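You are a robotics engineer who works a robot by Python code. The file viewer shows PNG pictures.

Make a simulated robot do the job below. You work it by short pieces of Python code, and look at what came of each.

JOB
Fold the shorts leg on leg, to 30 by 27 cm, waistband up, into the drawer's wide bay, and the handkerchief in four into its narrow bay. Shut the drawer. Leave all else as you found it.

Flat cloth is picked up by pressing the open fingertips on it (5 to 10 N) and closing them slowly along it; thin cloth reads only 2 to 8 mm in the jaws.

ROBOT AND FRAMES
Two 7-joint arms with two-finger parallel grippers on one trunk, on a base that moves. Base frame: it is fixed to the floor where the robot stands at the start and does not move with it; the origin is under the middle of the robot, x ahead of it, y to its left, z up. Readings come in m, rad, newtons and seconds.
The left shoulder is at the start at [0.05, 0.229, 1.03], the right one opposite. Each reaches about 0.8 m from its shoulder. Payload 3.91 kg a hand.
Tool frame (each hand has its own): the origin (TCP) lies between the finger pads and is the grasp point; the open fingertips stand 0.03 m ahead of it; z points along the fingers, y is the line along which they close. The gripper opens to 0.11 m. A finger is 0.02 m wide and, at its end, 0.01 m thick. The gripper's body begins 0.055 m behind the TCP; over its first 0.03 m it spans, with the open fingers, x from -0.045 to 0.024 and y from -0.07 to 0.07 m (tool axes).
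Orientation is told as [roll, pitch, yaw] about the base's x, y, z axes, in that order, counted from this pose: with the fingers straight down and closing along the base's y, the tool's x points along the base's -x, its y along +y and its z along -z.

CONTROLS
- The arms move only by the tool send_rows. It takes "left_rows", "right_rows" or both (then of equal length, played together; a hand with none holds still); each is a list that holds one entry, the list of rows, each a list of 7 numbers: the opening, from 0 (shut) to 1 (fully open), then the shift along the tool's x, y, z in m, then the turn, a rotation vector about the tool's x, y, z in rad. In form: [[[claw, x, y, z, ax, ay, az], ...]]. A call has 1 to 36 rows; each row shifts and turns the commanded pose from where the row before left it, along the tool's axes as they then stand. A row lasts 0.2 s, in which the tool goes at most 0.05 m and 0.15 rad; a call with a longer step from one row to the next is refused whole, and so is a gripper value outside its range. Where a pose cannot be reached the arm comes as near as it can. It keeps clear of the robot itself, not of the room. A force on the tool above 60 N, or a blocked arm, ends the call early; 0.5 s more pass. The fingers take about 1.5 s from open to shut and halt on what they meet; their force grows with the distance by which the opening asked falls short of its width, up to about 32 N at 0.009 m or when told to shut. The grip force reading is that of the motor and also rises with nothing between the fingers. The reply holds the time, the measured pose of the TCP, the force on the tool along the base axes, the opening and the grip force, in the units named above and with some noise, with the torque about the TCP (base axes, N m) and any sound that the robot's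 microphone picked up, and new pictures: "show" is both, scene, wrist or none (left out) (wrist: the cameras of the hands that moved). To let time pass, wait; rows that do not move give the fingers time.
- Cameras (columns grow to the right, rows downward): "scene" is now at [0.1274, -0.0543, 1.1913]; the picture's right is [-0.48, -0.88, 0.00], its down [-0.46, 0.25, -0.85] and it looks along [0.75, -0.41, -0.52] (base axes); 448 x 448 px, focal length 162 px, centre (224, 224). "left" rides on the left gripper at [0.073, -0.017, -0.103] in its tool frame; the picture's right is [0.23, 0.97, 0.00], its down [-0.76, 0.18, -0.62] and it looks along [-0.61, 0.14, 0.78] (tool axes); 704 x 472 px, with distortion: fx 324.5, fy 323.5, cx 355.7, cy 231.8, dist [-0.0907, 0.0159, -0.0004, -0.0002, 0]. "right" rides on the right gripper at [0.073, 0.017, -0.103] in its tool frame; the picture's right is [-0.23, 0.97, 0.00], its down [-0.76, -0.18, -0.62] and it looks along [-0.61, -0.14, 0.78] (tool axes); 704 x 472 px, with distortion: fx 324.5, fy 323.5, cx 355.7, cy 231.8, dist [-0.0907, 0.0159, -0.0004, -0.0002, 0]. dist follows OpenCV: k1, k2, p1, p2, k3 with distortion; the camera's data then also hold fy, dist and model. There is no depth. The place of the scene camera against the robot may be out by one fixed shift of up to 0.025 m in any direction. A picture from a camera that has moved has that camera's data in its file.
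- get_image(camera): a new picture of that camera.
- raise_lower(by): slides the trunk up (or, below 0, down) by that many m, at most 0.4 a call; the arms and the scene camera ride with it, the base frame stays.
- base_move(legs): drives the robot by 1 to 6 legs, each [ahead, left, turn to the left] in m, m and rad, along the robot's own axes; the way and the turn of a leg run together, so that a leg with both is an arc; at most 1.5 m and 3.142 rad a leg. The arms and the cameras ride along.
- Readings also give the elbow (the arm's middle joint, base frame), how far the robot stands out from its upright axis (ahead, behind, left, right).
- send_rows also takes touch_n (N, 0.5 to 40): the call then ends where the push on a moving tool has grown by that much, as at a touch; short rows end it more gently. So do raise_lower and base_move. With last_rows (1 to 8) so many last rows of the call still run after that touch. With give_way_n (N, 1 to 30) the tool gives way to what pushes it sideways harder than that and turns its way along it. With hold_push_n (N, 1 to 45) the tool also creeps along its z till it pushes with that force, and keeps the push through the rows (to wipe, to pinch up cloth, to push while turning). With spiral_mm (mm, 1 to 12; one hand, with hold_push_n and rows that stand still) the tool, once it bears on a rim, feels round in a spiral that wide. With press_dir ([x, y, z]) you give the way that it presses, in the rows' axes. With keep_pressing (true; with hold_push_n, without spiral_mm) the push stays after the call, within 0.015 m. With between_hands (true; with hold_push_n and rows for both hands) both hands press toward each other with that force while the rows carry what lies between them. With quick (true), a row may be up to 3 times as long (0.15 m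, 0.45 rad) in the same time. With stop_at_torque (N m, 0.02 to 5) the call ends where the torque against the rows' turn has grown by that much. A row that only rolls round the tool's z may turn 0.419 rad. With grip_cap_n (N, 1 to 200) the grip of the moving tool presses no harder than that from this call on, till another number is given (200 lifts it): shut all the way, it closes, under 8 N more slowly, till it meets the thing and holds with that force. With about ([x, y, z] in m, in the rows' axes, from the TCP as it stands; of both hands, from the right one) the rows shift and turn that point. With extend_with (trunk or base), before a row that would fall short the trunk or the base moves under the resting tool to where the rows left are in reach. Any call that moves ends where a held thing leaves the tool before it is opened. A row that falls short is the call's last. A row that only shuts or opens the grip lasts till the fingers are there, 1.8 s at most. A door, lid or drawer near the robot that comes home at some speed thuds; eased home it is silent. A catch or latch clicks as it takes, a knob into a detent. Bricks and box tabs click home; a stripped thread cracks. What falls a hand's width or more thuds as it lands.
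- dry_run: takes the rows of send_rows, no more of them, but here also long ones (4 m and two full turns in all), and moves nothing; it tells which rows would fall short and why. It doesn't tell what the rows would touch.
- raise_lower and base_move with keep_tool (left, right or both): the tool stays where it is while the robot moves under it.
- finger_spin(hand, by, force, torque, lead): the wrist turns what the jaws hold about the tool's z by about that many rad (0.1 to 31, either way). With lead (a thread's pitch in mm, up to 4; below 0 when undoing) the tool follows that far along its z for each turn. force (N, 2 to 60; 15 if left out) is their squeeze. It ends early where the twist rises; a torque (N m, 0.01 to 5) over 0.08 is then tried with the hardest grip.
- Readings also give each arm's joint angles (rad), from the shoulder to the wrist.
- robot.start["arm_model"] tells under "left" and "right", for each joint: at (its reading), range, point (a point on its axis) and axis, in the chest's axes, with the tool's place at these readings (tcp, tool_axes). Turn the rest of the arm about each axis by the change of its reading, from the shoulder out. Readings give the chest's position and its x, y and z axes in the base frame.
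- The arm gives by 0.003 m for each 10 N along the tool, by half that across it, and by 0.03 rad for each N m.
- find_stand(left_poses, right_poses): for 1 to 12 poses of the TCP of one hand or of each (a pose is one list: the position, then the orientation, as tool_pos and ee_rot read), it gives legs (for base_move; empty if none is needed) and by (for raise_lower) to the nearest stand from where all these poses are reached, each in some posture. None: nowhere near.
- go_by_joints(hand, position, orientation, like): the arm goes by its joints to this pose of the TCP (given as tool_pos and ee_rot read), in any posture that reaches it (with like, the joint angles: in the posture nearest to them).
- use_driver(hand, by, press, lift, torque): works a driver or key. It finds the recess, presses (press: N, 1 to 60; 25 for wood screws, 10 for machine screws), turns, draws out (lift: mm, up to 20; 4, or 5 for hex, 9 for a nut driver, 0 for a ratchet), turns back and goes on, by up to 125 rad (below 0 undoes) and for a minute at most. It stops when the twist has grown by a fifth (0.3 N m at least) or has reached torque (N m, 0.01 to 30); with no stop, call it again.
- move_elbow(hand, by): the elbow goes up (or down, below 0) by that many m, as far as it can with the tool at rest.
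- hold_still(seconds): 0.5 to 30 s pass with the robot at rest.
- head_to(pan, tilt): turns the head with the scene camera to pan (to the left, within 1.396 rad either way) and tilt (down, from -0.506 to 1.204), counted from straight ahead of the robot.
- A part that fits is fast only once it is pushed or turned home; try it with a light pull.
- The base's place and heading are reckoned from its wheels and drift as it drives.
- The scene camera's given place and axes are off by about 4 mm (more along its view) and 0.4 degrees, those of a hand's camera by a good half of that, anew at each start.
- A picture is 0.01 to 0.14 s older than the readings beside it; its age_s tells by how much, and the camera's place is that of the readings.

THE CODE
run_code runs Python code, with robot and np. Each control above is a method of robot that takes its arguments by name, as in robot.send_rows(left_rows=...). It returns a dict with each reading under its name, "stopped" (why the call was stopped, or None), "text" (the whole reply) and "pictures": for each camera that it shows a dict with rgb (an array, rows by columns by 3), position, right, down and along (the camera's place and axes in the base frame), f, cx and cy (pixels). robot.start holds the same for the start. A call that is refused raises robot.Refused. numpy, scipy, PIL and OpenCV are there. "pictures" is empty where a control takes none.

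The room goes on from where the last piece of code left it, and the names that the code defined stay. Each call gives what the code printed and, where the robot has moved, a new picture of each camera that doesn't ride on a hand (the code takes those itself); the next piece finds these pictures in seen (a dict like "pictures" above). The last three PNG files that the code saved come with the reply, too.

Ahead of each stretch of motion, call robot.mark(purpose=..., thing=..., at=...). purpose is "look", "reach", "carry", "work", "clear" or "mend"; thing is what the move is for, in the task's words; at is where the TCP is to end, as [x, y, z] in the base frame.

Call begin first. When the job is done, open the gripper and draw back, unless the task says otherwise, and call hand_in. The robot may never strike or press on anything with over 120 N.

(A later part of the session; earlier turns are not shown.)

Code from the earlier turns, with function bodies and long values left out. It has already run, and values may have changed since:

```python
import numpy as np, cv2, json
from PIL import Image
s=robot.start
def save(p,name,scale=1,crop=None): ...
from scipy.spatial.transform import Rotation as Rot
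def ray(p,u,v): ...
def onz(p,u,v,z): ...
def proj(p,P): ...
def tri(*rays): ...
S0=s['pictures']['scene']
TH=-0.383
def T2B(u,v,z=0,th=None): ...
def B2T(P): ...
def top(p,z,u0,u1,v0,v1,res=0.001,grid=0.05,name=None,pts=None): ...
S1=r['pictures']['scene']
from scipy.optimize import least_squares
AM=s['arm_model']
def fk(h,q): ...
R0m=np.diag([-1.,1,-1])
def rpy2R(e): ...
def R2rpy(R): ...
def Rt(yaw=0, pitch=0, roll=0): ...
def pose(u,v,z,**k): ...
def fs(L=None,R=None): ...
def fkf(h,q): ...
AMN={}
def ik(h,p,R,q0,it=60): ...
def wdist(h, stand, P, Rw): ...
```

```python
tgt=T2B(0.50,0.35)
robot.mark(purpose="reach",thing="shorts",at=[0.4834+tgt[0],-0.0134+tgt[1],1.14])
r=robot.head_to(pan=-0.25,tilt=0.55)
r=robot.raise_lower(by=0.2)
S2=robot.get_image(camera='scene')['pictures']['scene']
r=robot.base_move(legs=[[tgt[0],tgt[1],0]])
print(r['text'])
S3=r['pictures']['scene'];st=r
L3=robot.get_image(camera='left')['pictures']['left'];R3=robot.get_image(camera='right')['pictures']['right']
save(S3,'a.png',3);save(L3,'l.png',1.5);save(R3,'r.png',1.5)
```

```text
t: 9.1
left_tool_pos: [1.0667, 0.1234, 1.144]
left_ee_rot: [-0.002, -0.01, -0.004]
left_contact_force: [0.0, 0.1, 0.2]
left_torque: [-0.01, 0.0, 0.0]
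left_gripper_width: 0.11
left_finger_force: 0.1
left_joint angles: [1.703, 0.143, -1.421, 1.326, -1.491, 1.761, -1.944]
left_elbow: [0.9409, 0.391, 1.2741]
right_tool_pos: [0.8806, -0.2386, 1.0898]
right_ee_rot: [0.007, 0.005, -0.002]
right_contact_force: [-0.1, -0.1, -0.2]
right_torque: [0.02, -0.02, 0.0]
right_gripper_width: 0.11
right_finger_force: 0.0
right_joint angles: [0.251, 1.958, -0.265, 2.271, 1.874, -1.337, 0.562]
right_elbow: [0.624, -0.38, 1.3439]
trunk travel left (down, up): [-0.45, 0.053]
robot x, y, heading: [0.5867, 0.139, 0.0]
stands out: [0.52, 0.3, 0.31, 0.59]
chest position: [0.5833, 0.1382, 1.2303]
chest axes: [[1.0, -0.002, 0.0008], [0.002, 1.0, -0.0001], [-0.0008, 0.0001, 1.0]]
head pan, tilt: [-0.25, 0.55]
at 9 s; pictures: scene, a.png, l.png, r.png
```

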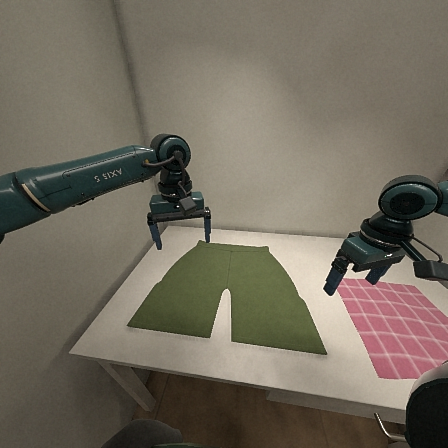

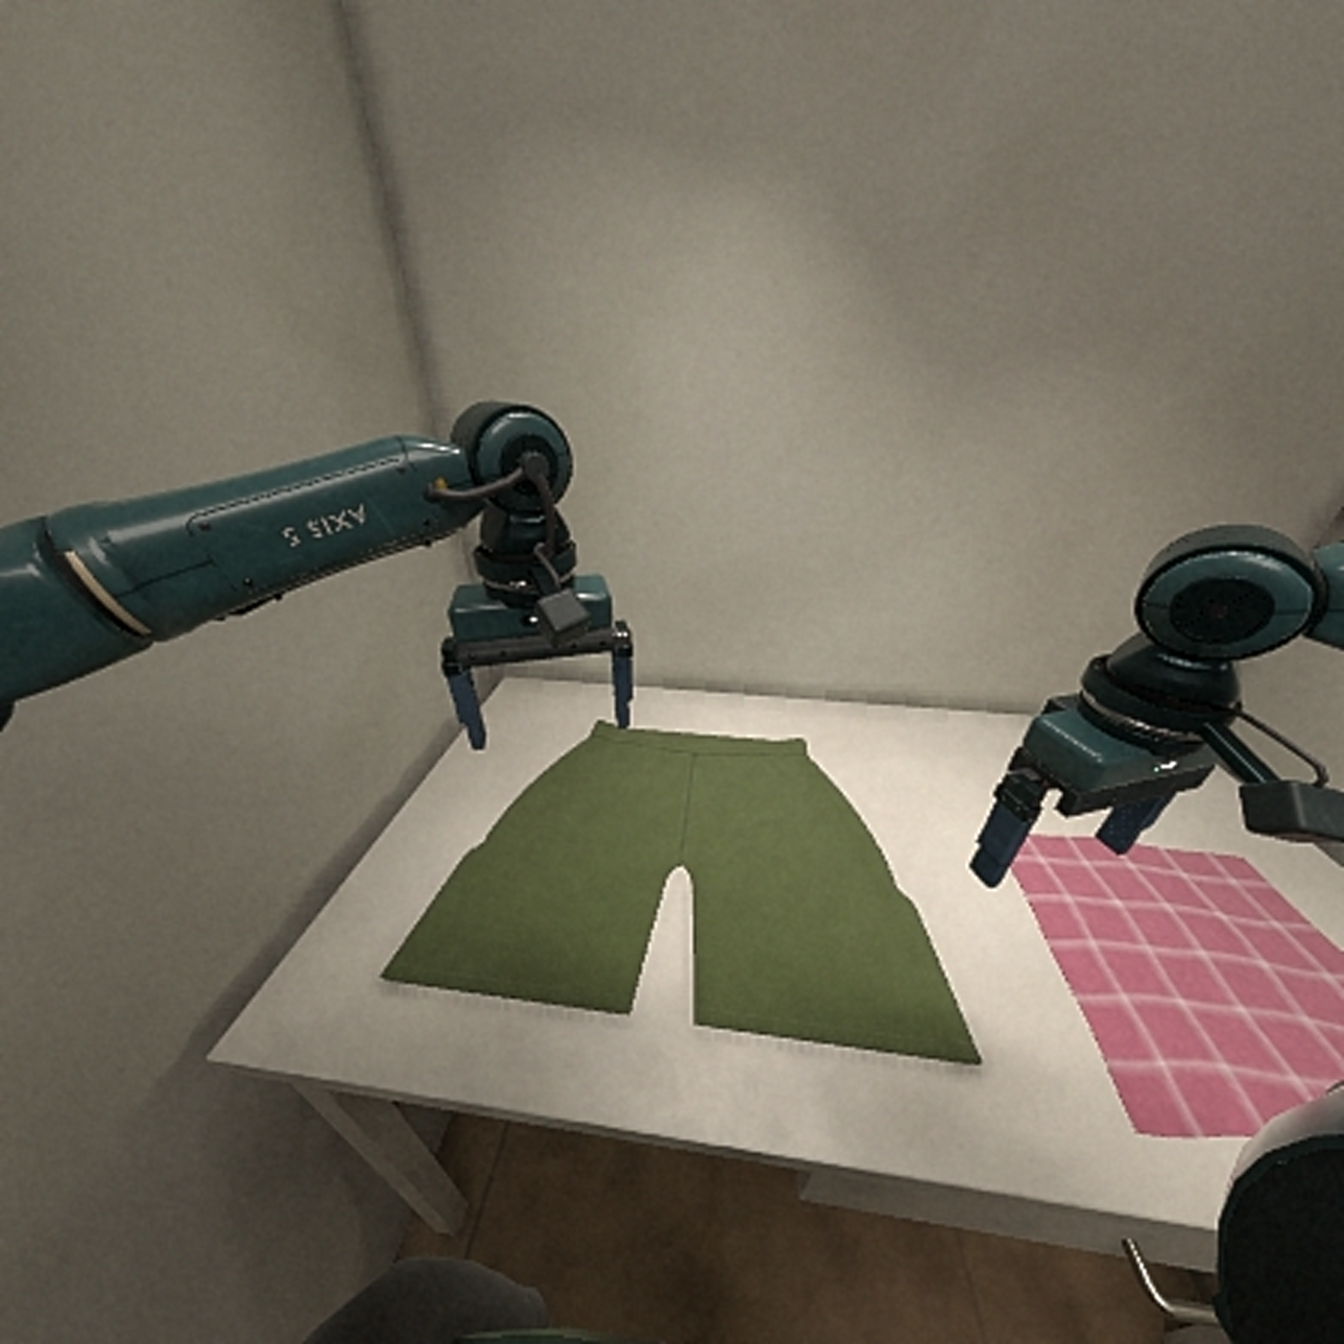

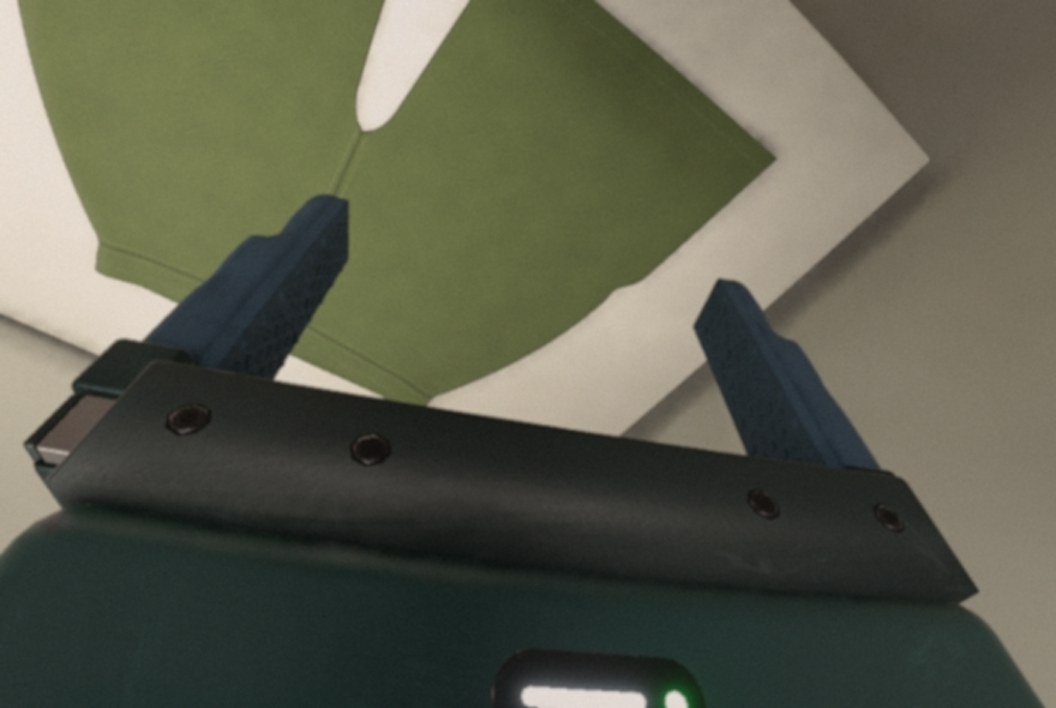

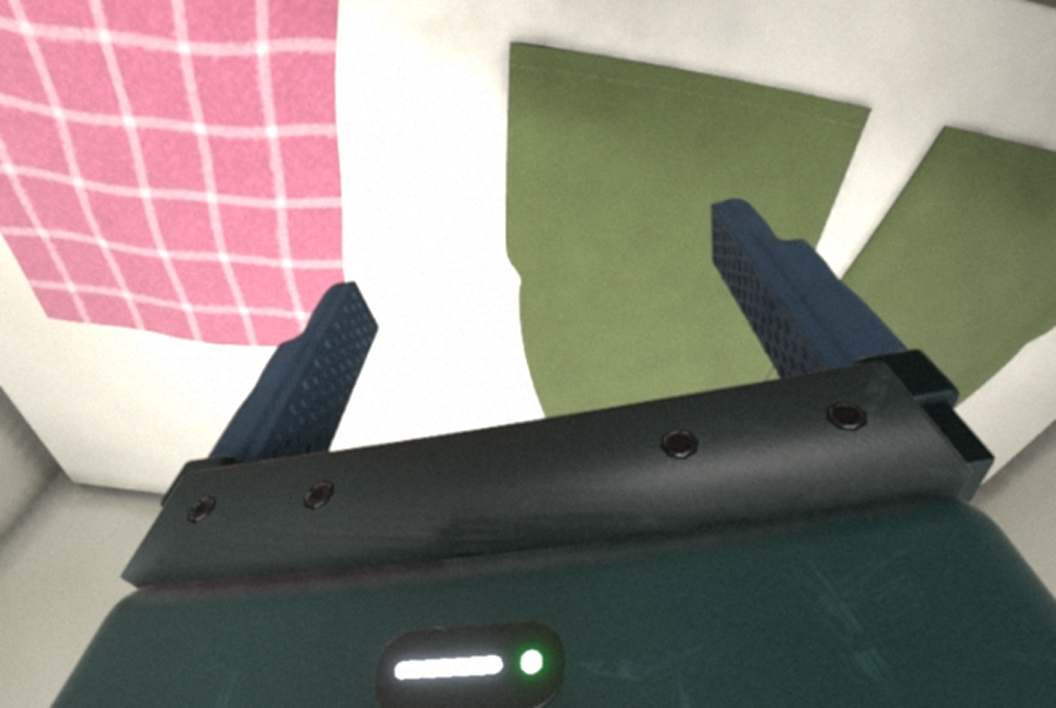

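```python
def rs(p,u,v,k): return ray(p,(u+.5)/k-.5,(v+.5)/k-.5)
pts={'tableFL':[rs(S3,207,1057,3),rs(L3,930,159,1.5)],
'hemLo':[rs(S3,380,977,3),rs(L3,777,158,1.5)],
'crotch':[rs(S3,681,865,3),rs(L3,367,131,1.5)],
'waistR':[rs(S3,805,739,3),rs(L3,96,270,1.5)],
'hemRo':[rs(S3,982,1064,3),rs(R3,511,42,1.5)],
'hemRi':[rs(S3,694,1024,3),rs(R3,871,108,1.5)],
'hemLi':[rs(S3,631,1014,3),rs(R3,945,126,1.5)],
'hkFR':[rs(S3,1245,857,3),rs(R3,48,317,1.5)]}
for k,v in pts.items():
    X,e=tri(*v);print(k,B2T(X),np.round(e,4))
X,e=tri(rs(S3,207,1057,3),rs(S1,311,281,2.5));print(B2T(X),e)
X,e=tri(rs(S3,982,1064,3),rs(S1,699,324,2.5));print(B2T(X),e)
X,e=tri(rs(S3,1137,1133,3),rs(S1,768,351,2.5));print(B2T(X),e)
top(S3,0.82,0.7,1.55,-0.5,0.92,res=0.00115,name='t.png')
top(L3,0.82,0.7,1.55,-0.5,0.92,res=0.00115,name='tl.png')
top(R3,0.82,0.7,1.55,-0.5,0.92,res=0.00115,name='tr.png')
```

```text
tableFL [0.777  0.8472 0.8161] [0.0079 0.0079]
hemLo [0.8655 0.722  0.8262] [0.0064 0.0064]
crotch [1.0471 0.4169 0.8337] [0.0003 0.0003]
waistR [1.3354 0.2276 0.8341] [0.0023 0.0023]
hemRo [0.8728 0.0905 0.8061] [0.0059 0.0059]
hemRi [0.8715 0.3785 0.7933] [0.0089 0.0089]
hemLi [0.8708 0.4476 0.7962] [0.0088 0.0088]
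hkFR [ 0.9994 -0.1295  1.0016] [0.0021 0.0021]
[0.7783 0.8499 0.822 ] [0.002679074327745737, 0.002679074327745683]
[0.8711 0.0996 0.8251] [0.003094700312215954, 0.0030947003122159976]
[ 0.8379 -0.0197  0.8177] [0.002592103476277413, 0.0025921034762773462]
at 9 s; pictures: t.png, tl.png, tr.png
```

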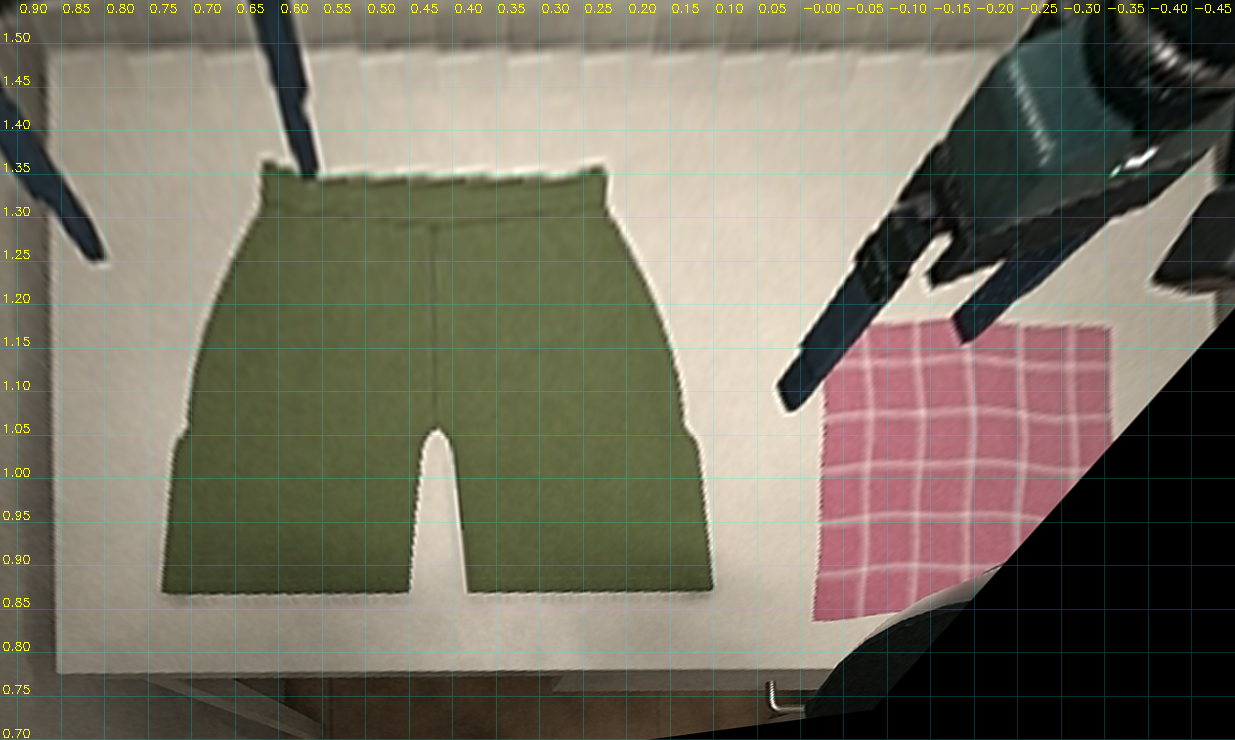

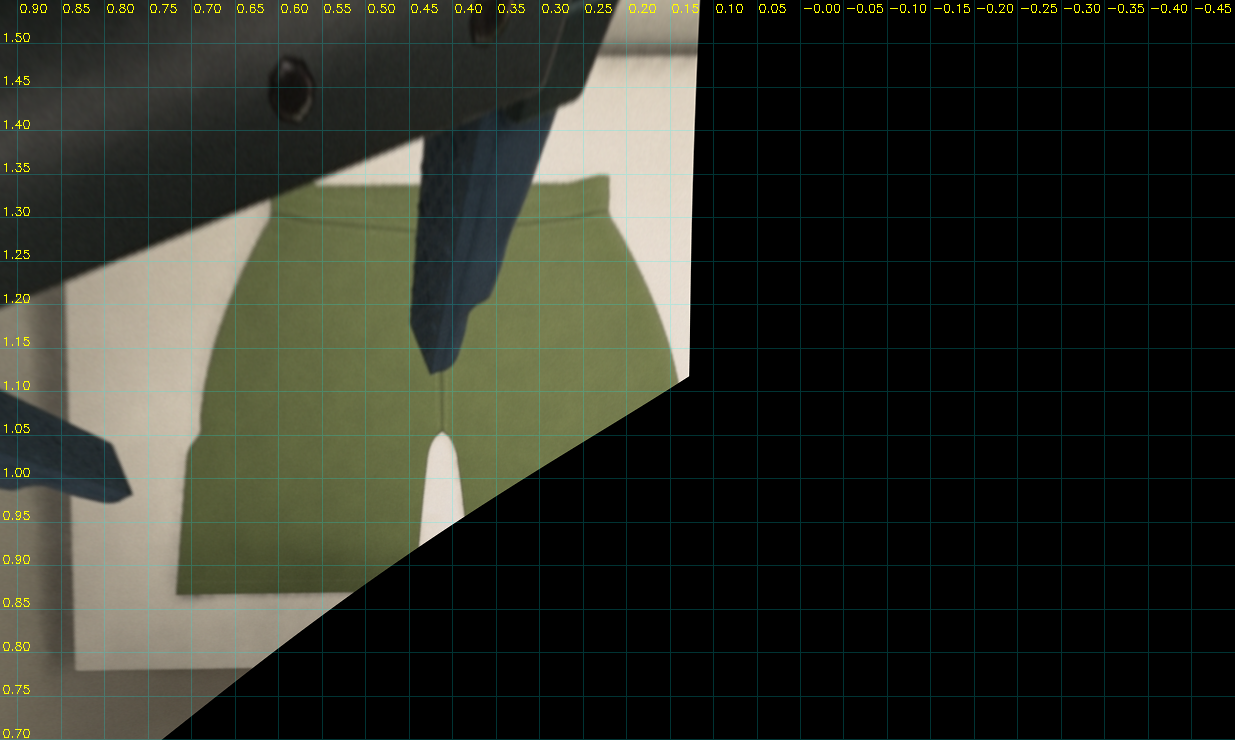

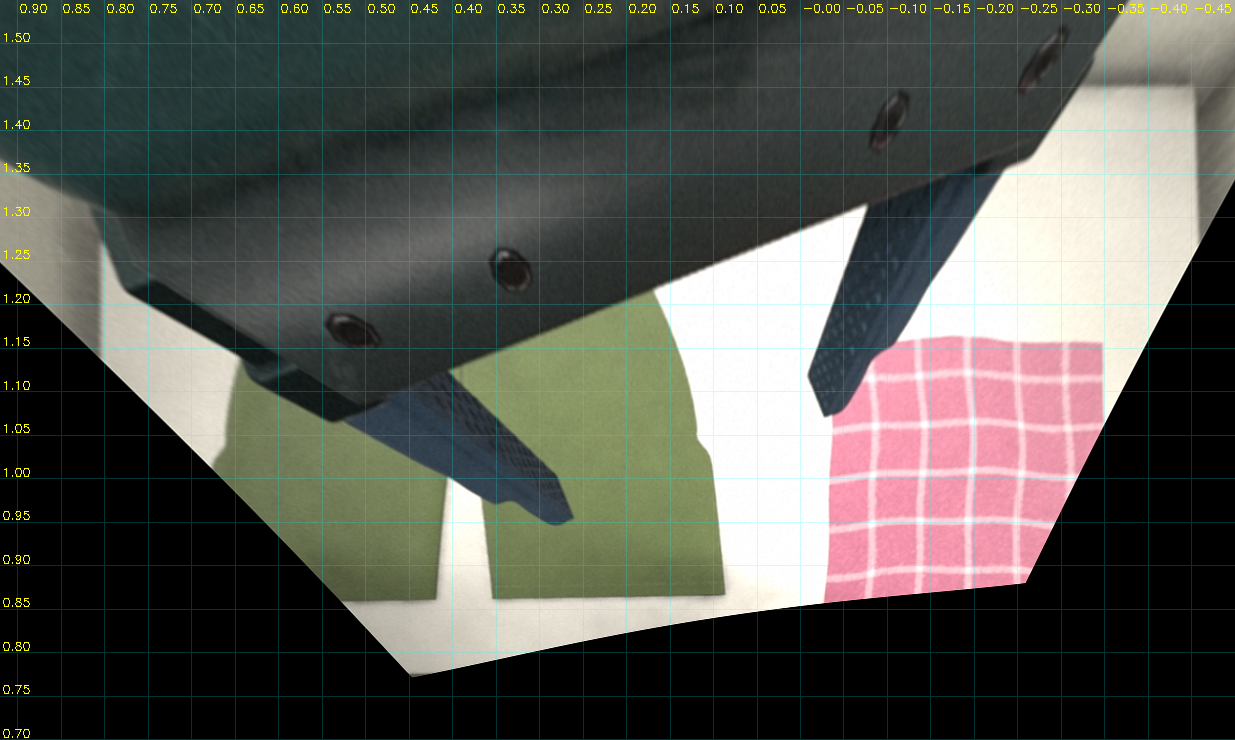

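```python
def toolpose(r,h): return np.array(r[h+'_tool_pos']),rpy2R(r[h+'_ee_rot'])
def tips(r,h):
    p,R=toolpose(r,h);w=r[h+'_gripper_width']/2
    return np.array([p+R@np.array([0,sg*(w+.005),0.03]) for sg in(1,-1)])
tiles=[]
for S,rr in((S0,s),(S1,s),(S3,st)):
    row=[]
    for h in('left','right'):
        for P in tips(rr,h):
            uv=proj(S,P)[0];print(h,uv)
            c=np.round(uv).astype(int);im=np.pad(S['rgb'],((60,60),(60,60),(0,0)))
            c=np.clip(c,-30,480)
            t=cv2.resize(im[c[1]+60-15:c[1]+60+15,c[0]+60-15:c[0]+60+15],None,fx=10,fy=10,interpolation=cv2.INTER_CUBIC)
            t=np.clip(t*1.6,0,255).astype('u1')
            cv2.circle(t,tuple(((uv-c+15)*10).astype(int)),4,(255,0,0),-1);row.append(t)
    tiles.append(np.hstack(row))
Image.fromarray(np.vstack(tiles)).save('a.png')
```

```text
left [109.6086 267.541 ]
left [163.7746 250.6407]
right [282.2026 279.1093]
right [313.0481 262.6224]
left [205.1636 160.6075]
left [253.0541 160.5399]
right [373.5179 235.026 ]
right [429.9443 235.1722]
left [162.7745 252.2603]
left [209.0897 244.9536]
right [330.3799 297.4158]
right [371.5916 286.5131]
at 9 s; pictures: a.png
```

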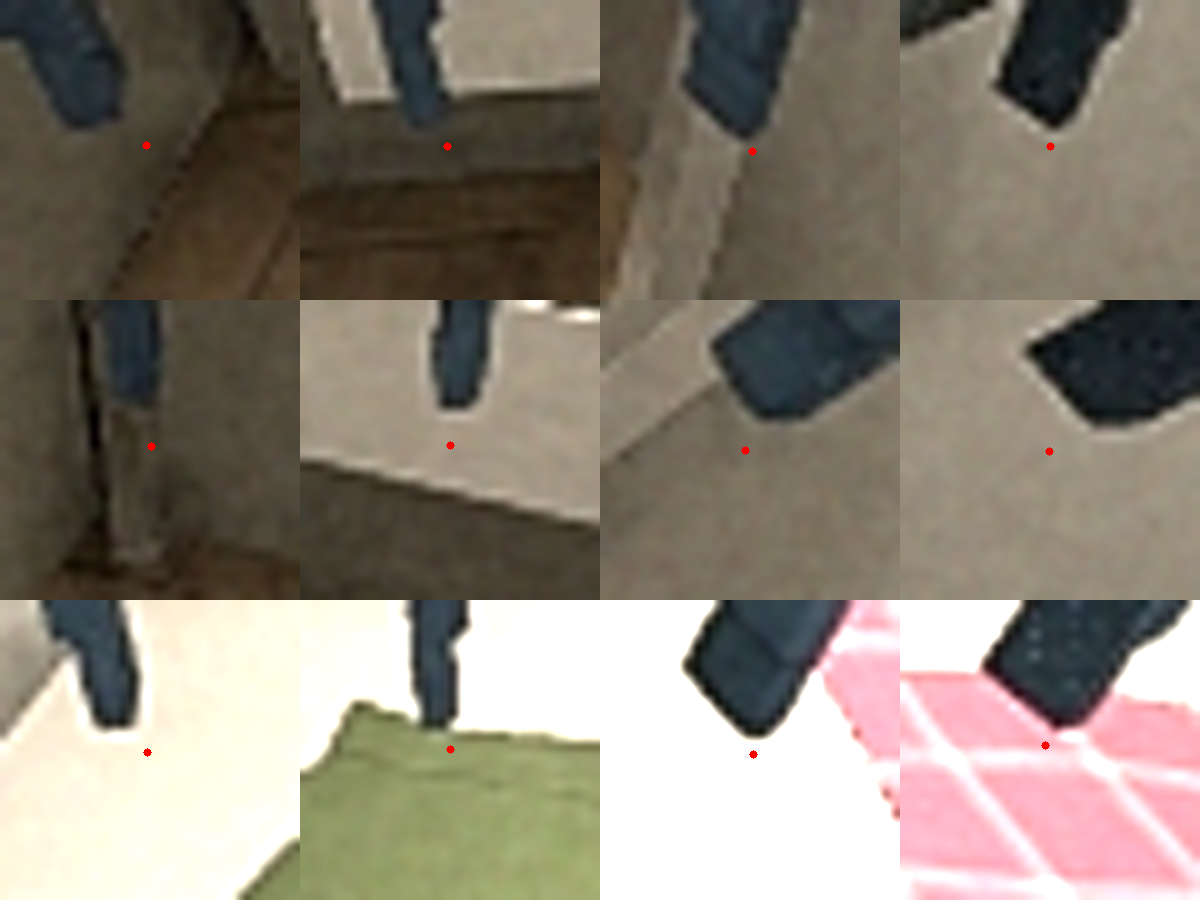

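```python
offs=[(93-146,118-145),(428-447,121-146),(722-752,112-151),(1030-1050,106-146),(130-151,398-446),(457-450,400-445),(0,380-450),(1063-1049,385-451),(114-147,720-752),(436-450,720-749),(722-753,697-754),(1025-1045,695-745)]
tipobs=[];i=0
for S,rr in((S0,s),(S1,s),(S3,st)):
    for h in('left','right'):
        for P in tips(rr,h):
            tipobs.append((S,P,proj(S,P)[0]+np.array(offs[i])/10));i+=1
def adj(p,dw,dc,rv):
    q=dict(p);M=np.stack([p['right'],p['down'],p['along']],1)
    q['position']=p['position']+dw+M@dc
    M2=M@Rot.from_rotvec(rv).as_matrix();q['right'],q['down'],q['along']=M2.T
    return q
def px(u,v,k): return np.array([(u+.5)/k-.5,(v+.5)/k-.5])
feat={'tableFL':[('S3',px(207,1057,3)),('L3',px(930,159,1.5)),('S1',px(311,281,2.5))],
'tableBL':[('S3',px(503,677,3)),('S1',px(478,189,2.5))],
'tableBR':[('S0',px(783,528,3)),('S1',px(1010,252,2.5)),('R3',px(75,482,1.5))],
'hemLo':[('S3',px(380,977,3)),('L3',px(777,158,1.5)),('S1',px(389,270,2.5)),('S0',px(132,657,3))],
'crotch':[('S3',px(681,865,3)),('L3',px(367,131,1.5))],
'waistR':[('S3',px(805,739,3)),('L3',px(96,270,1.5))],
'hemRo':[('S3',px(982,1064,3)),('R3',px(511,42,1.5)),('S1',px(699,324,2.5)),('S0',px(556,635,3))],
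'hemRi':[('S3',px(694,1024,3)),('R3',px(871,108,1.5))],
'hemLi':[('S3',px(631,1014,3)),('R3',px(945,126,1.5))],
'notchL':[('S3',px(486,842,3)),('L3',px(612,291,1.5)),('R3',px(1028,342,1.5))],
'hkNL':[('S3',px(1137,1133,3)),('S1',px(768,351,2.5)),('S0',px(631,642,3))],
'hkFR':[('S3',px(1245,857,3)),('R3',px(48,317,1.5)),('S1',px(975,300,2.5)),('S0',px(776,565,3))]}
names=list(feat)
def cams(x):
    C={}
    for n,S in(('S0',S0),('S1',S1),('S3',S3)):
        C[n]=adj(S,x[0:3]+(np.r_[x[21:23],0] if n!='S3' else 0),x[3:6],x[6:9])
    C['L3']=adj(L3,0,x[9:12],x[12:15]);C['R3']=adj(R3,0,x[15:18],x[18:21])
    return C
def res(x):
    C=cams(x);o=[]
    for S,P,uv in tipobs: o+=list((proj(adj(S,x[0:3],x[3:6],x[6:9]),P)[0]-uv)/1.2)
    for i,n in enumerate(names):
        z=x[23]+(0 if n.startswith('table') else (x[24] if not n.startswith('hk') else .003))
        P=np.r_[x[25+2*i:27+2*i],z]
        for c,uv in feat[n]: o+=list((proj(C[c],P)[0]-uv)/(0.6 if c[0]=='S' else 1.0))
    o+=list(x[0:3]/.015)+list(x[3:6]/.004)+list(x[6:9]/.007)+list(x[9:12]/.004)+list(x[12:15]/.006)+list(x[15:18]/.004)+list(x[18:21]/.006)+list(x[21:23]/.008)+[(x[24]-.006)/.004]
    return np.array(o)
x0=np.zeros(25+2*len(names));x0[23]=.81
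for i,n in enumerate(names): c,uv=feat[n][0];x0[25+2*i:27+2*i]=onz(cams(x0)[c],*uv,.81)[:2]
sol=least_squares(res,x0,loss='soft_l1');X=sol.x;print(X[:25],np.abs(sol.fun).max(),sol.fun.std())
for i,n in enumerate(names):print(n,B2T(np.r_[X[25+2*i:27+2*i],0]))
CAL={'scene':X[0:9].copy(),'left':X[9:15].copy(),'right':X[15:21].copy()}
def cal(p,c,heading=0):
    if c=='scene':
        k=CAL[c];return adj(p,Rot.from_euler('z',heading).apply(k[:3]),k[3:6],k[6:9])
    return adj(p,0,CAL[c][:3],CAL[c][3:])
top(cal(S3,'scene'),X[23]+.005,0.7,1.55,-0.5,0.92,res=0.00115,name='t.png')
```

```text
[-0.0079 -0.0056 -0.008  -0.0015  0.0003  0.0033 -0.0027  0.0007 -0.0027  0.0017 -0.0016 -0.0005  0.0029 -0.0005  0.0039  0.0059  0.0048 -0.0063
 -0.0035 -0.0065  0.0062 -0.0052  0.002   0.8033  0.0072] 1.6188760719122968 0.6661333494239213
tableFL [0.7732 0.849  0.    ]
tableBL [1.4891 0.8626 0.    ]
tableBR [ 1.4925 -0.4909  0.    ]
hemLo [0.8631 0.7243 0.    ]
crotch [1.0519 0.4138 0.    ]
waistR [1.3508 0.2158 0.    ]
hemRo [0.8686 0.0923 0.    ]
hemRi [0.8657 0.3719 0.    ]
hemLi [0.8658 0.4405 0.    ]
notchL [1.054  0.6931 0.    ]
hkNL [ 0.8342 -0.0267  0.    ]
hkFR [ 1.1729 -0.3718  0.    ]
at 9 s; pictures: t.png
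```

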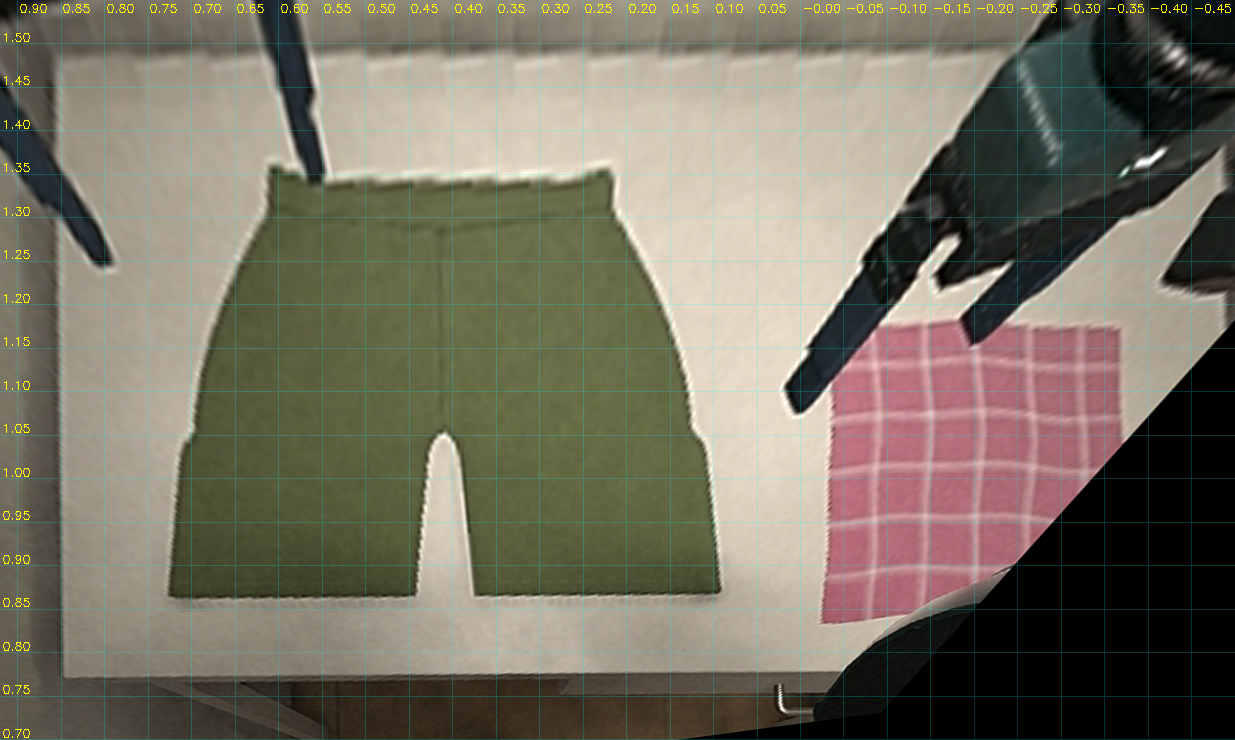

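```python
ZT=0.803
def rowsto(p,R,wps):
    rows=[]
    for (p2,R2,c) in wps:
        rows.append([float(c)]+list(map(float,R.T@(p2-p)))+list(map(float,Rot.from_matrix(R.T@R2).as_rotvec())))
        p,R=p2,R2
    return rows
def chest(r): 
    a=np.array(r['chest axes']);x,y,h=r['robot x, y, heading']
    return np.array(r['chest position']),Rot.from_euler('z',h).as_matrix()
def emu(stand,P,Rw):
    u,v,hd,cz=stand;Rb=Rot.from_euler('z',np.radians(hd)+TH).as_matrix();o=T2B(u,v,cz)
    c,Rc=chest(st)
    return c+Rc@Rb.T@(P-o),Rc@Rb.T@Rw
def W(u,v,z,**k): return T2B(u,v,z),Rt(**k)
def dry(seq):
    # seq: list of (stand,leftpose,rightpose)
    L=[emu(sd,*l)+(0.5,) for sd,l,r_ in seq];Rr=[emu(sd,*r_)+(0.5,) for sd,l,r_ in seq]
    try:
        r=robot.dry_run(left_rows=[rowsto(*toolpose(st,'left'),L)],right_rows=[rowsto(*toolpose(st,'right'),Rr)])
        return r['text']
    except robot.Refused as e: return 'refused '+str(e)
z0=ZT+.03
for cz in (1.23,1.13):
  A=(0.60,0.47,30,cz)
  print(dry([(A,W(.895,.69,z0+.1),W(1.2,.45,z0+.1,pitch=.4)),(A,W(.895,.69,z0),W(1.32,.575,z0,pitch=.45)),(A,W(.9,.58,z0+.16),W(1.32,.51,z0+.1,pitch=.45))]))
  for B in((0.6,0.1,20,cz),(0.6,0.05,30,cz),(0.6,0.15,15,cz)):
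    print(B,dry([(B,W(.9,.28,z0+.16),W(1.32,.31,z0+.1,pitch=.6,roll=.3)),(B,W(.895,.11,z0+.02),W(1.32,.23,z0+.02,pitch=.6,roll=.5))]))
```

```text
every row is in reach
(0.6, 0.1, 20, 1.23) right hand would fall short: row 1, 2 (row 1: the arm is stretched; short by 0.016 m and 0.017 rad; another posture of the arm reaches the last pose; with extend_with the robot looks for a place from which the rows are in reach)
(0.6, 0.05, 30, 1.23) right hand would fall short: row 1 (row 1: the arm is stretched; short by 0.005 m and 0.0 rad; another posture of the arm reaches the last pose; with extend_with the robot looks for a place from which the rows are in reach)
(0.6, 0.15, 15, 1.23) right hand would fall short: row 1 (row 1: the arm is stretched; short by 0.007 m and 0.0 rad; another posture of the arm reaches the last pose; with extend_with the robot looks for a place from which the rows are in reach)
every row is in reach
(0.6, 0.1, 20, 1.13) every row is in reach
(0.6, 0.05, 30, 1.13) every row is in reach
(0.6, 0.15, 15, 1.13) every row is in reach
at 9 s; pictures: scene
```

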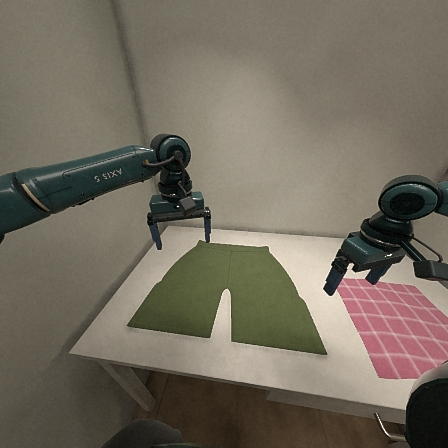

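```python
A=(0.60,0.3,0,1.13)
print('test',dry([(A,W(1.0,.31,z0+.1),W(1.0,.29,z0+.1))]))
import itertools
for hd,v0 in itertools.product((15,25,35,45),(0.22,0.28,0.34,0.40)):
    A=(0.60,v0,hd,1.10)
    t=dry([(A,W(.895,.69,z0+.05),W(1.2,.45,z0+.1,pitch=.4)),(A,W(.895,.69,z0),W(1.32,.575,z0,pitch=.6)),(A,W(.9,.41,z0+.24),W(1.32,.41,z0+.15,pitch=.6,roll=.2)),(A,W(.9,.26,z0+.13),W(1.32,.31,z0+.08,pitch=.6,roll=.3)),(A,W(.895,.11,z0+.01),W(1.32,.23,z0+.02,pitch=.6,roll=.4))])
    print(hd,v0,t[:330].replace('with extend_with the robot looks for a place from which the rows are in reach',''))
```

```text
test right hand would fall short: row 1 (row 1: the arm would meet the other arm; short by 0.057 m and 0.0 rad; the last pose is in reach with the trunk moved by 0.05 m; with extend_with the robot looks for a place from which the rows are in reach)
15 0.22 right hand would fall short: row 2, 3 (row 2: joint 2 at its end (1 is at the shoulder); short by 0.195 m and 0.192 rad; another posture of the arm reaches the last pose; )
15 0.28 left hand would fall short: row 5 (row 5: joint 2 at its end (1 is at the shoulder); short by 0.046 m and 0.0 rad; no clear posture reaches the last pose from here; it does with the base -0.071 m ahead and -0.071 to the left; it does with the tool turned by [-0.244, 0.07, 0.0] rad about the base axes; with extend_with the robot 
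15 0.34 left hand would fall short: row 5 (row 5: joint 2 at its end (1 is at the shoulder); short by 0.124 m and 0.0 rad; no clear posture reaches the last pose from here; it does with the base 0.0 m ahead and -0.1 to the left; it does with the tool turned by [-0.506, 0.14, 0.0] rad about the base axes; with extend_with the robot looks
15 0.4 left hand would fall short: row 4, 5 (row 4: joint 2 at its end (1 is at the shoulder); short by 0.006 m and 0.0 rad; no clear posture reaches the last pose from here; it does with the base 0.0 m ahead and -0.2 to the left; )
right hand would fall short
25 0.22 left hand would fall short: row 5 (row 5: joint 2 at its end (1 is at the shoulder); short by 0.033 m and 0.0 rad; no clear posture reaches the last pose from here; it does with the base -0.071 m ahead and -0.071 to the left; it does with the tool turned by [-0.244, 0.105, 0.0] rad about the base axes; with extend_with the robot
25 0.28 left hand would fall short: row 5 (row 5: joint 2 at its end (1 is at the shoulder); short by 0.113 m and 0.0 rad; no clear posture reaches the last pose from here; it does with the base -0.071 m ahead and -0.071 to the left; it does with the tool turned by [-0.471, 0.227, 0.0] rad about the base axes; with extend_with the robot
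25 0.34 left hand would fall short: row 4, 5 (row 4: the arm would meet the other arm; short by 0.02 m and 0.0 rad; no clear posture reaches the last pose from here; it does with the base -0.141 m ahead and -0.141 to the left; )
right hand would fall short: row
25 0.4 left hand would fall short: row 4, 5 (row 4: the arm would meet the other arm; short by 0.084 m and 0.0 rad; no clear posture reaches the last pose from here; it does with the base -0.212 m ahead and -0.212 to the left; )
35 0.22 left hand would fall short: row 5 (row 5: joint 2 at its end (1 is at the shoulder); short by 0.099 m and 0.0 rad; no clear posture reaches the last pose from here; it does with the base -0.071 m ahead and -0.071 to the left; it does with the tool turned by [-0.436, 0.297, 0.0] rad about the base axes; with extend_with the robot
35 0.28 left hand would fall short: row 5 (row 5: the arm would meet the other arm; short by 0.186 m and 0.0 rad; no clear posture reaches the last pose from here; it does with the base -0.141 m ahead and -0.141 to the left; )
right hand would fall short: row 2
35 0.34 left hand would fall short: row 4, 5 (row 4: the arm would meet the other arm; short by 0.071 m and 0.0 rad; no clear posture reaches the last pose from here; it does with the base -0.212 m ahead and -0.212 to the left; )
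35 0.4 left hand would fall short: row 4, 5 (row 4: the arm would meet the other arm; short by 0.129 m and 0.0 rad; no clear posture reaches the last pose from here; it does with the base -0.212 m ahead and -0.212 to the left; )
45 0.22 left hand would fall short: row 1, 2, 5 (row 1: joint 7 at its end (1 is at the shoulder); short by 0.004 m and 0.017 rad; no clear posture reaches the last pose from here; it does with the base -0.141 m ahead and -0.141 to the left; )
right hand would 
45 0.28 left hand would fall short: row 4, 5 (row 4: joint 2 at its end (1 is at the shoulder); short by 0.044 m and 0.0 rad; no clear posture reaches the last pose from here; it does with the base -0.141 m ahead and -0.141 to the left; )
45 0.34 left hand would fall short: row 4, 5 (row 4: joint 2 at its end (1 is at the shoulder); short by 0.116 m and 0.0 rad; no clear posture reaches the last pose from here; it does with the base -0.212 m ahead and -0.212 to the left; )
45 0.4 left hand would fall short: row 3, 4, 5 (row 3: the arm would meet the robot's body; short by 0.012 m and 0.0 rad; no clear posture reaches the last pose from here; it does with the base -0.318 m ahead and -0.318 to the left; )
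at 9 s; pictures: scene
```

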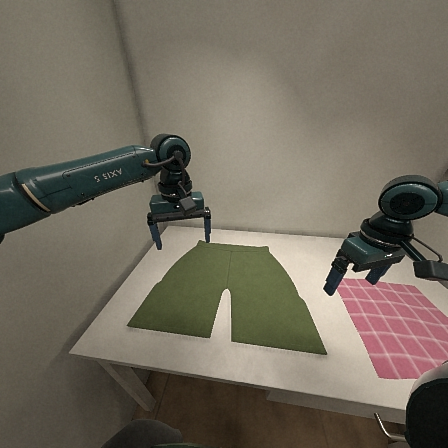

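```python
def fs(L=None,R=None):
    kw={}
    if L: kw['left_poses']=L
    if R: kw['right_poses']=R
    r=robot.find_stand(**kw)
    if r['legs'] is None: return None
    x,y,th=st['robot x, y, heading']
    for a,l,t in r['legs']:
        x+=a*np.cos(th)-l*np.sin(th);y+=a*np.sin(th)+l*np.cos(th);th+=t
    return B2T(np.array([x,y,0]))[:2].round(3).tolist(),round(float(np.degrees(th-TH)),1),r['by']
for u in (1.28,1.32,1.36,1.39,1.42,1.45):
    print(u,[fs(None,[pose(u,v,0.85)]) for v in (0.1,0.25,0.4)],fs([pose(.9,.69,.85)],[pose(u,0.45,0.85,pitch=.3)]))
C3=cal(S3,'scene')
print('leg',B2T(onz(C3,*px(452,1234,3),0)),B2T(onz(C3,*px(468,1208,3),0)),'wall',B2T(onz(C3,*px(400,1255,3),0)),B2T(onz(C3,*px(445,1130,3),0)))
C0=cal(S0,'scene');print('wheel',[onz(C0,*px(u,v,3),z) for u,v in((737,1212),(660,1262)) for z in(.1,.2)])
print('walls',[B2T(onz(C0,*px(u,v,3),0)) for u,v in((100,1225),(250,975),(850,930),(990,1240))])
```

```text
1.28 [([0.576, 0.139], 81.9, -0.3), ([0.562, 0.376], 52.0, -0.2), ([0.562, 0.376], 81.9, -0.2)] ([0.575, 0.543], 37.0, -0.1)
1.32 [([0.576, 0.139], 81.9, -0.3), ([0.59, 0.307], 81.9, -0.3), ([0.59, 0.307], 81.9, -0.3)] ([0.575, 0.543], 52.0, -0.3)
1.36 [([0.576, 0.139], 81.9, -0.3), ([0.59, 0.307], 81.9, -0.3), ([0.59, 0.307], 81.9, -0.3)] ([0.575, 0.543], 52.0, -0.3)
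1.39 [None, None, None] ([0.575, 0.543], 52.0, -0.3)
1.42 [None, None, None] None
1.45 [None, None, None] None
leg [0.7963 0.8049 0.    ] [0.832  0.7914 0.    ] wall [0.7595 0.8864 0.    ] [0.9335 0.8962 0.    ]
wheel [array([ 0.2483, -0.2431,  0.1   ]), array([ 0.2367, -0.2262,  0.2   ]), array([ 0.2614, -0.1185,  0.1   ]), array([ 0.2485, -0.113 ,  0.2   ])]
walls [array([0.4486, 0.8874, 0.    ]), array([0.8365, 0.8821, 0.    ]), array([ 0.7736, -0.5349,  0.    ]), array([ 0.2596, -0.5396,  0.    ])]
at 9 s; pictures: scene
```

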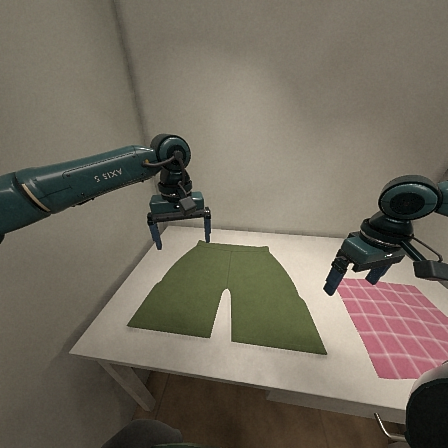

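```python
def brief(r):
    global st
    st=r
    x,y,h=r['robot x, y, heading']
    print('t',r['t'],'stopped',r['stopped'],'| base',B2T(np.array([x,y,0]))[:2].round(3),round(np.degrees(h-TH),1),'cz',r['chest position'][2])
    for k in('left','right'):
        p,R=toolpose(r,k)
        Rr=Rot.from_euler('z',-TH).as_matrix()@R
        print(' ',k,B2T(p).round(4),'z',Rr[:,2].round(2),'y',Rr[:,1].round(2),'F',B2T(np.array(r[k+'_contact_force'])).round(1),'w',r[k+'_gripper_width'],'gf',r[k+'_finger_force'],'elb',B2T(np.array(r[k+'_elbow'])).round(2),'q',np.round(r[k+'_joint angles'],2))
    known=('t:','left_','right_','trunk travel','robot x','stands out','chest ','head pan')
    for l in r['text'].split('\n'):
        if not l.startswith(known): print('  >>',l)
def leg(u,v,hd,frm=None):
    x,y,h=st['robot x, y, heading'] if frm is None else frm
    d=Rot.from_euler('z',-h).apply(T2B(u,v)-np.array([x,y,0]))[:2];t=np.radians(hd)+TH-h
    if abs(t)>1e-4:
        V=np.array([[np.sin(t),-(1-np.cos(t))],[1-np.cos(t),np.sin(t)]])/t;d=np.linalg.solve(V,d)
    return [float(d[0]),float(d[1]),float(t)]
def pic(c):
    return cal(robot.get_image(camera=c)['pictures'][c],c,st['robot x, y, heading'][2])
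robot.mark(purpose="reach",thing="shorts",at=list(T2B(0.895,0.69,0.9)))
brief(robot.raise_lower(by=-0.13))
lg=leg(0.585,0.34,45);print(lg)
brief(robot.base_move(legs=[lg]))
S4=pic('scene');save(S4,'a.png',3)
```

```text
t 11.3 stopped None | base [0.493 0.348] 21.9 cz 1.0997
  left [0.9439 0.5137 1.015 ] z [ 0.01  0.   -1.  ] y [-0.37  0.93 -0.  ] F [ 0.4 -0.   0.1] w 0.11 gf 0.0 elb [0.73 0.71 1.14] q [ 1.7   0.14 -1.42  1.32 -1.49  1.76 -1.94]
  right [0.907  0.1082 0.9604] z [-0.01  0.   -1.  ] y [-0.37  0.93  0.01] F [ 0.1 -0.3  0. ] w 0.11 gf 0.1 elb [ 0.72 -0.12  1.21] q [ 0.25  1.96 -0.26  2.27  1.88 -1.34  0.56]
[0.07283812425240771, -0.05837196512670803, 0.40239816339744827]
t 13.0 stopped None | base [0.581 0.339] 45.2 cz 1.0997
  left [0.9325 0.668  1.0139] z [ 0.01  0.01 -1.  ] y [-0.7   0.71 -0.  ] F [ 0.2 -0.3  0.2] w 0.11 gf 0.0 elb [0.65 0.77 1.14] q [ 1.7   0.14 -1.42  1.32 -1.49  1.76 -1.94]
  right [1.0571 0.2805 0.9596] z [-0.01  0.   -1.  ] y [-0.71  0.71  0.01] F [ 0.1 -0.4  0.1] w 0.11 gf 0.0 elb [ 0.98 -0.    1.21] q [ 0.25  1.96 -0.26  2.27  1.87 -1.34  0.56]
at 13 s; pictures: scene, a.png
```

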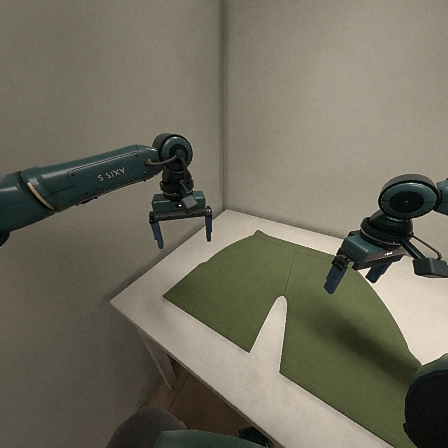

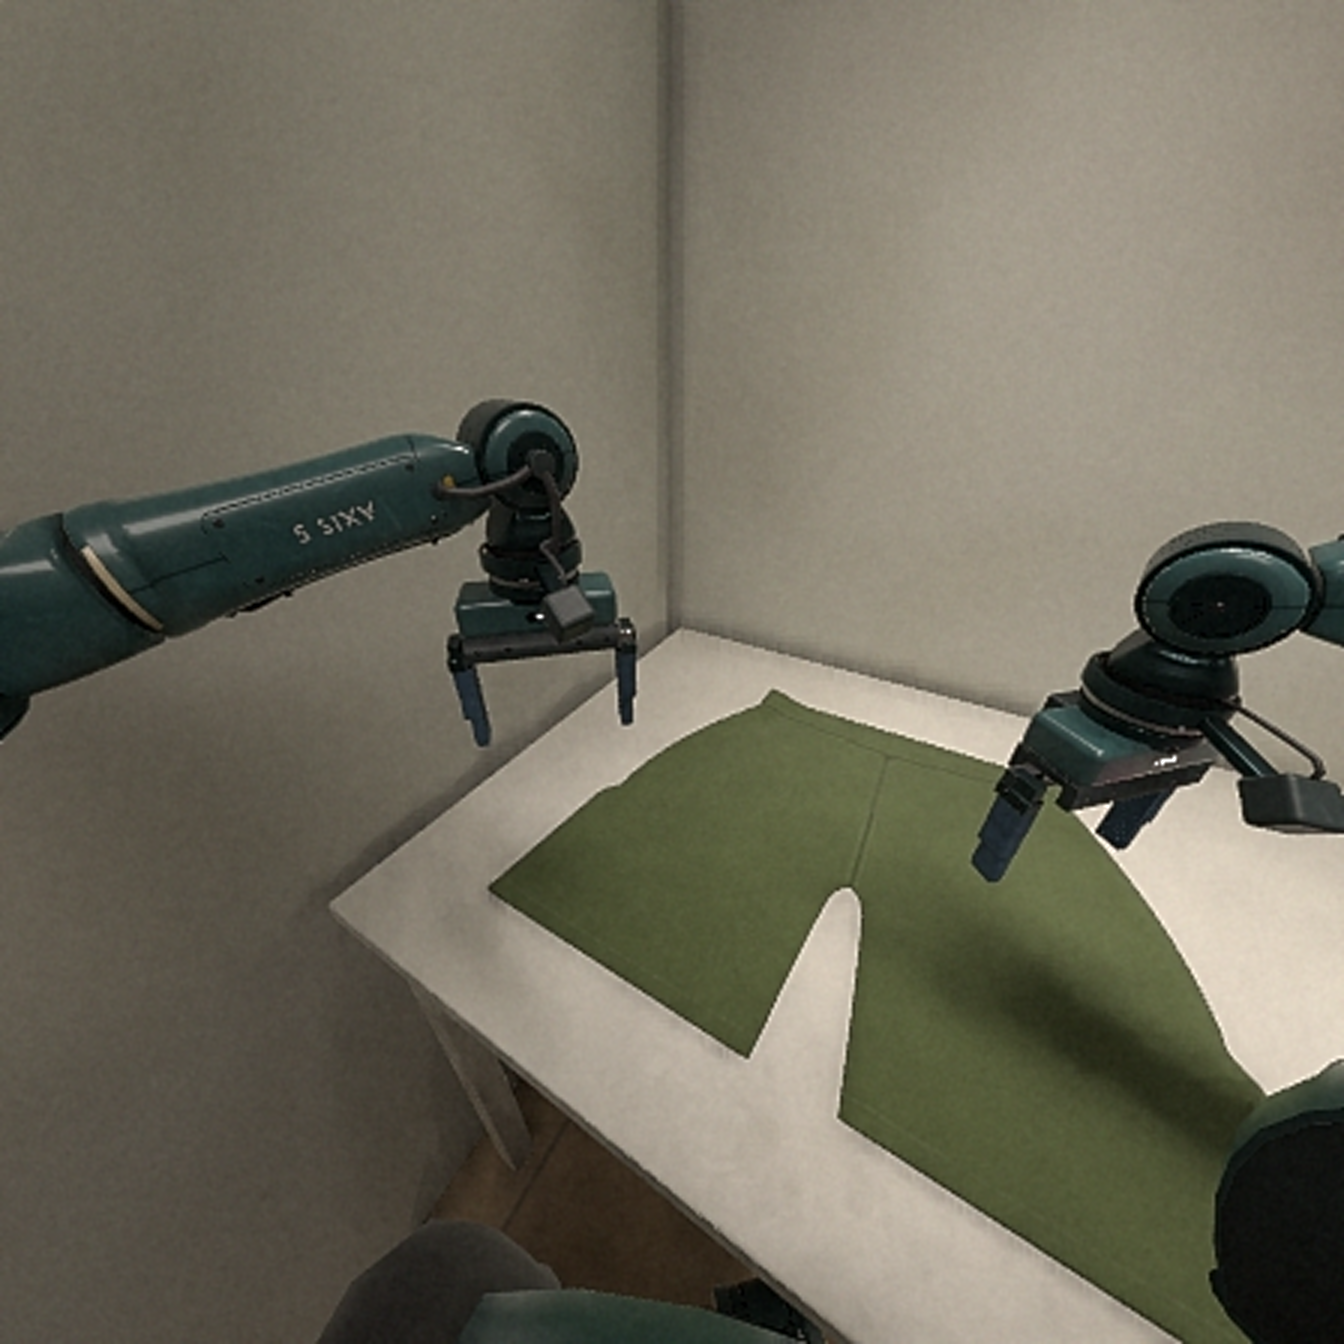

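```python
from scipy.interpolate import PchipInterpolator
from scipy.spatial.transform import Slerp
CL={'left':1.0,'right':1.0}
CMD={}
def cur(h): return toolpose(st,h)
def path(h,wps,ts,n,ease=True):
    p,R=cur(h)
    P=np.array([p]+[w[0] for w in wps]);Rs=Rot.from_matrix([R]+[w[1] for w in wps]);C=[CL[h]]+[w[2] for w in wps]
    x=np.arange(1,n+1)/n
    if ease: x=0.5*x+0.5*(0.5-0.5*np.cos(np.pi*x))
    x=np.clip(x,0,1)
    Pi=PchipInterpolator(ts,P)(x) if len(wps)>1 else P[0]+np.outer(x,P[1]-P[0])
    Ri=Slerp(ts,Rs)(x).as_matrix();Ci=np.clip(np.interp(x,ts,C),0,1)
    return rowsto(p,R,list(zip(Pi,Ri,Ci)))
def plan(L=None,R=None,v=0.03,w=0.11,n=None,ease=True):
    H={k:x for k,x in(('left',L),('right',R)) if x}
    m=len(next(iter(H.values())));seg=np.zeros(m)
    for h,wps in H.items():
        p,Rm=cur(h);c=CL[h]
        for i,(p2,R2,c2) in enumerate(wps):
            seg[i]=max(seg[i],np.linalg.norm(p2-p)/v,Rot.from_matrix(Rm.T@R2).magnitude()/w,abs(c2-c)/0.15,0.3);p,Rm,c=p2,R2,c2
    ts=np.r_[0,np.cumsum(seg)]/seg.sum();ts[-1]=1
    n=n or int(np.ceil(seg.sum()))
    while True:
        out={h+'_rows':[path(h,wps,ts,n,ease)] for h,wps in H.items()}
        a=np.vstack([np.array(x[0]) for x in out.values()])
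        if np.linalg.norm(a[:,1:4],axis=1).max()<0.049 and np.linalg.norm(a[:,4:],axis=1).max()<0.148: break
        n+=1
    assert n<=36,n
    return out
def send(rows,**kw):
    r=robot.send_rows(**rows,**kw)
    for k,x in rows.items(): CL[k[:-5]]=x[0][-1][0]
    brief(r);return r
def go(L=None,R=None,v=0.03,w=0.11,n=None,ease=True,check=True,**kw):
    rows=plan(L,R,v,w,n,ease)
    if check:
        t=robot.dry_run(**rows)['text']
        if 'every row is in reach' not in t: raise Exception(t)
    return send(rows,**kw)
def dr(L=None,R=None):
    kw={}
    if L: kw['left_rows']=[rowsto(*cur('left'),L)]
    if R: kw['right_rows']=[rowsto(*cur('right'),R)]
    return robot.dry_run(**kw)['text']
def Wp(u,v,z,c,**k): return (T2B(u,v,z),Rt(**k),c)
def Tip(u,v,h,c,**k):
    R=Rt(**k);return (T2B(u,v,ZT+h)-0.03*R[:,2],R,c)
top(S4,ZT+.006,0.7,1.5,0.0,0.9,res=0.001,name='t.png')
L4=pic('left');R4=pic('right')
top(L4,ZT+.006,0.7,1.5,0.0,0.9,res=0.001,name='tl.png');top(R4,ZT+.006,0.7,1.5,0.0,0.9,res=0.001,name='tr.png')
for pt in(.35,.45,.55):
  print(pt,dr([Tip(.895,.685,.06,.55),Tip(.895,.685,0,.55),Tip(.9,.55,.15,0),Tip(.9,.39,.23,0)],[Tip(1.32,.572,.06,.55,pitch=pt),Tip(1.32,.572,0,.55,pitch=pt),Tip(1.32,.49,.08,0,pitch=pt),Tip(1.32,.39,.13,0,pitch=.6,roll=.4)]))
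```

```text
0.35 every row is in reach
0.45 every row is in reach
0.55 every row is in reach
at 13 s; pictures: scene, t.png, tl.png, tr.png
```

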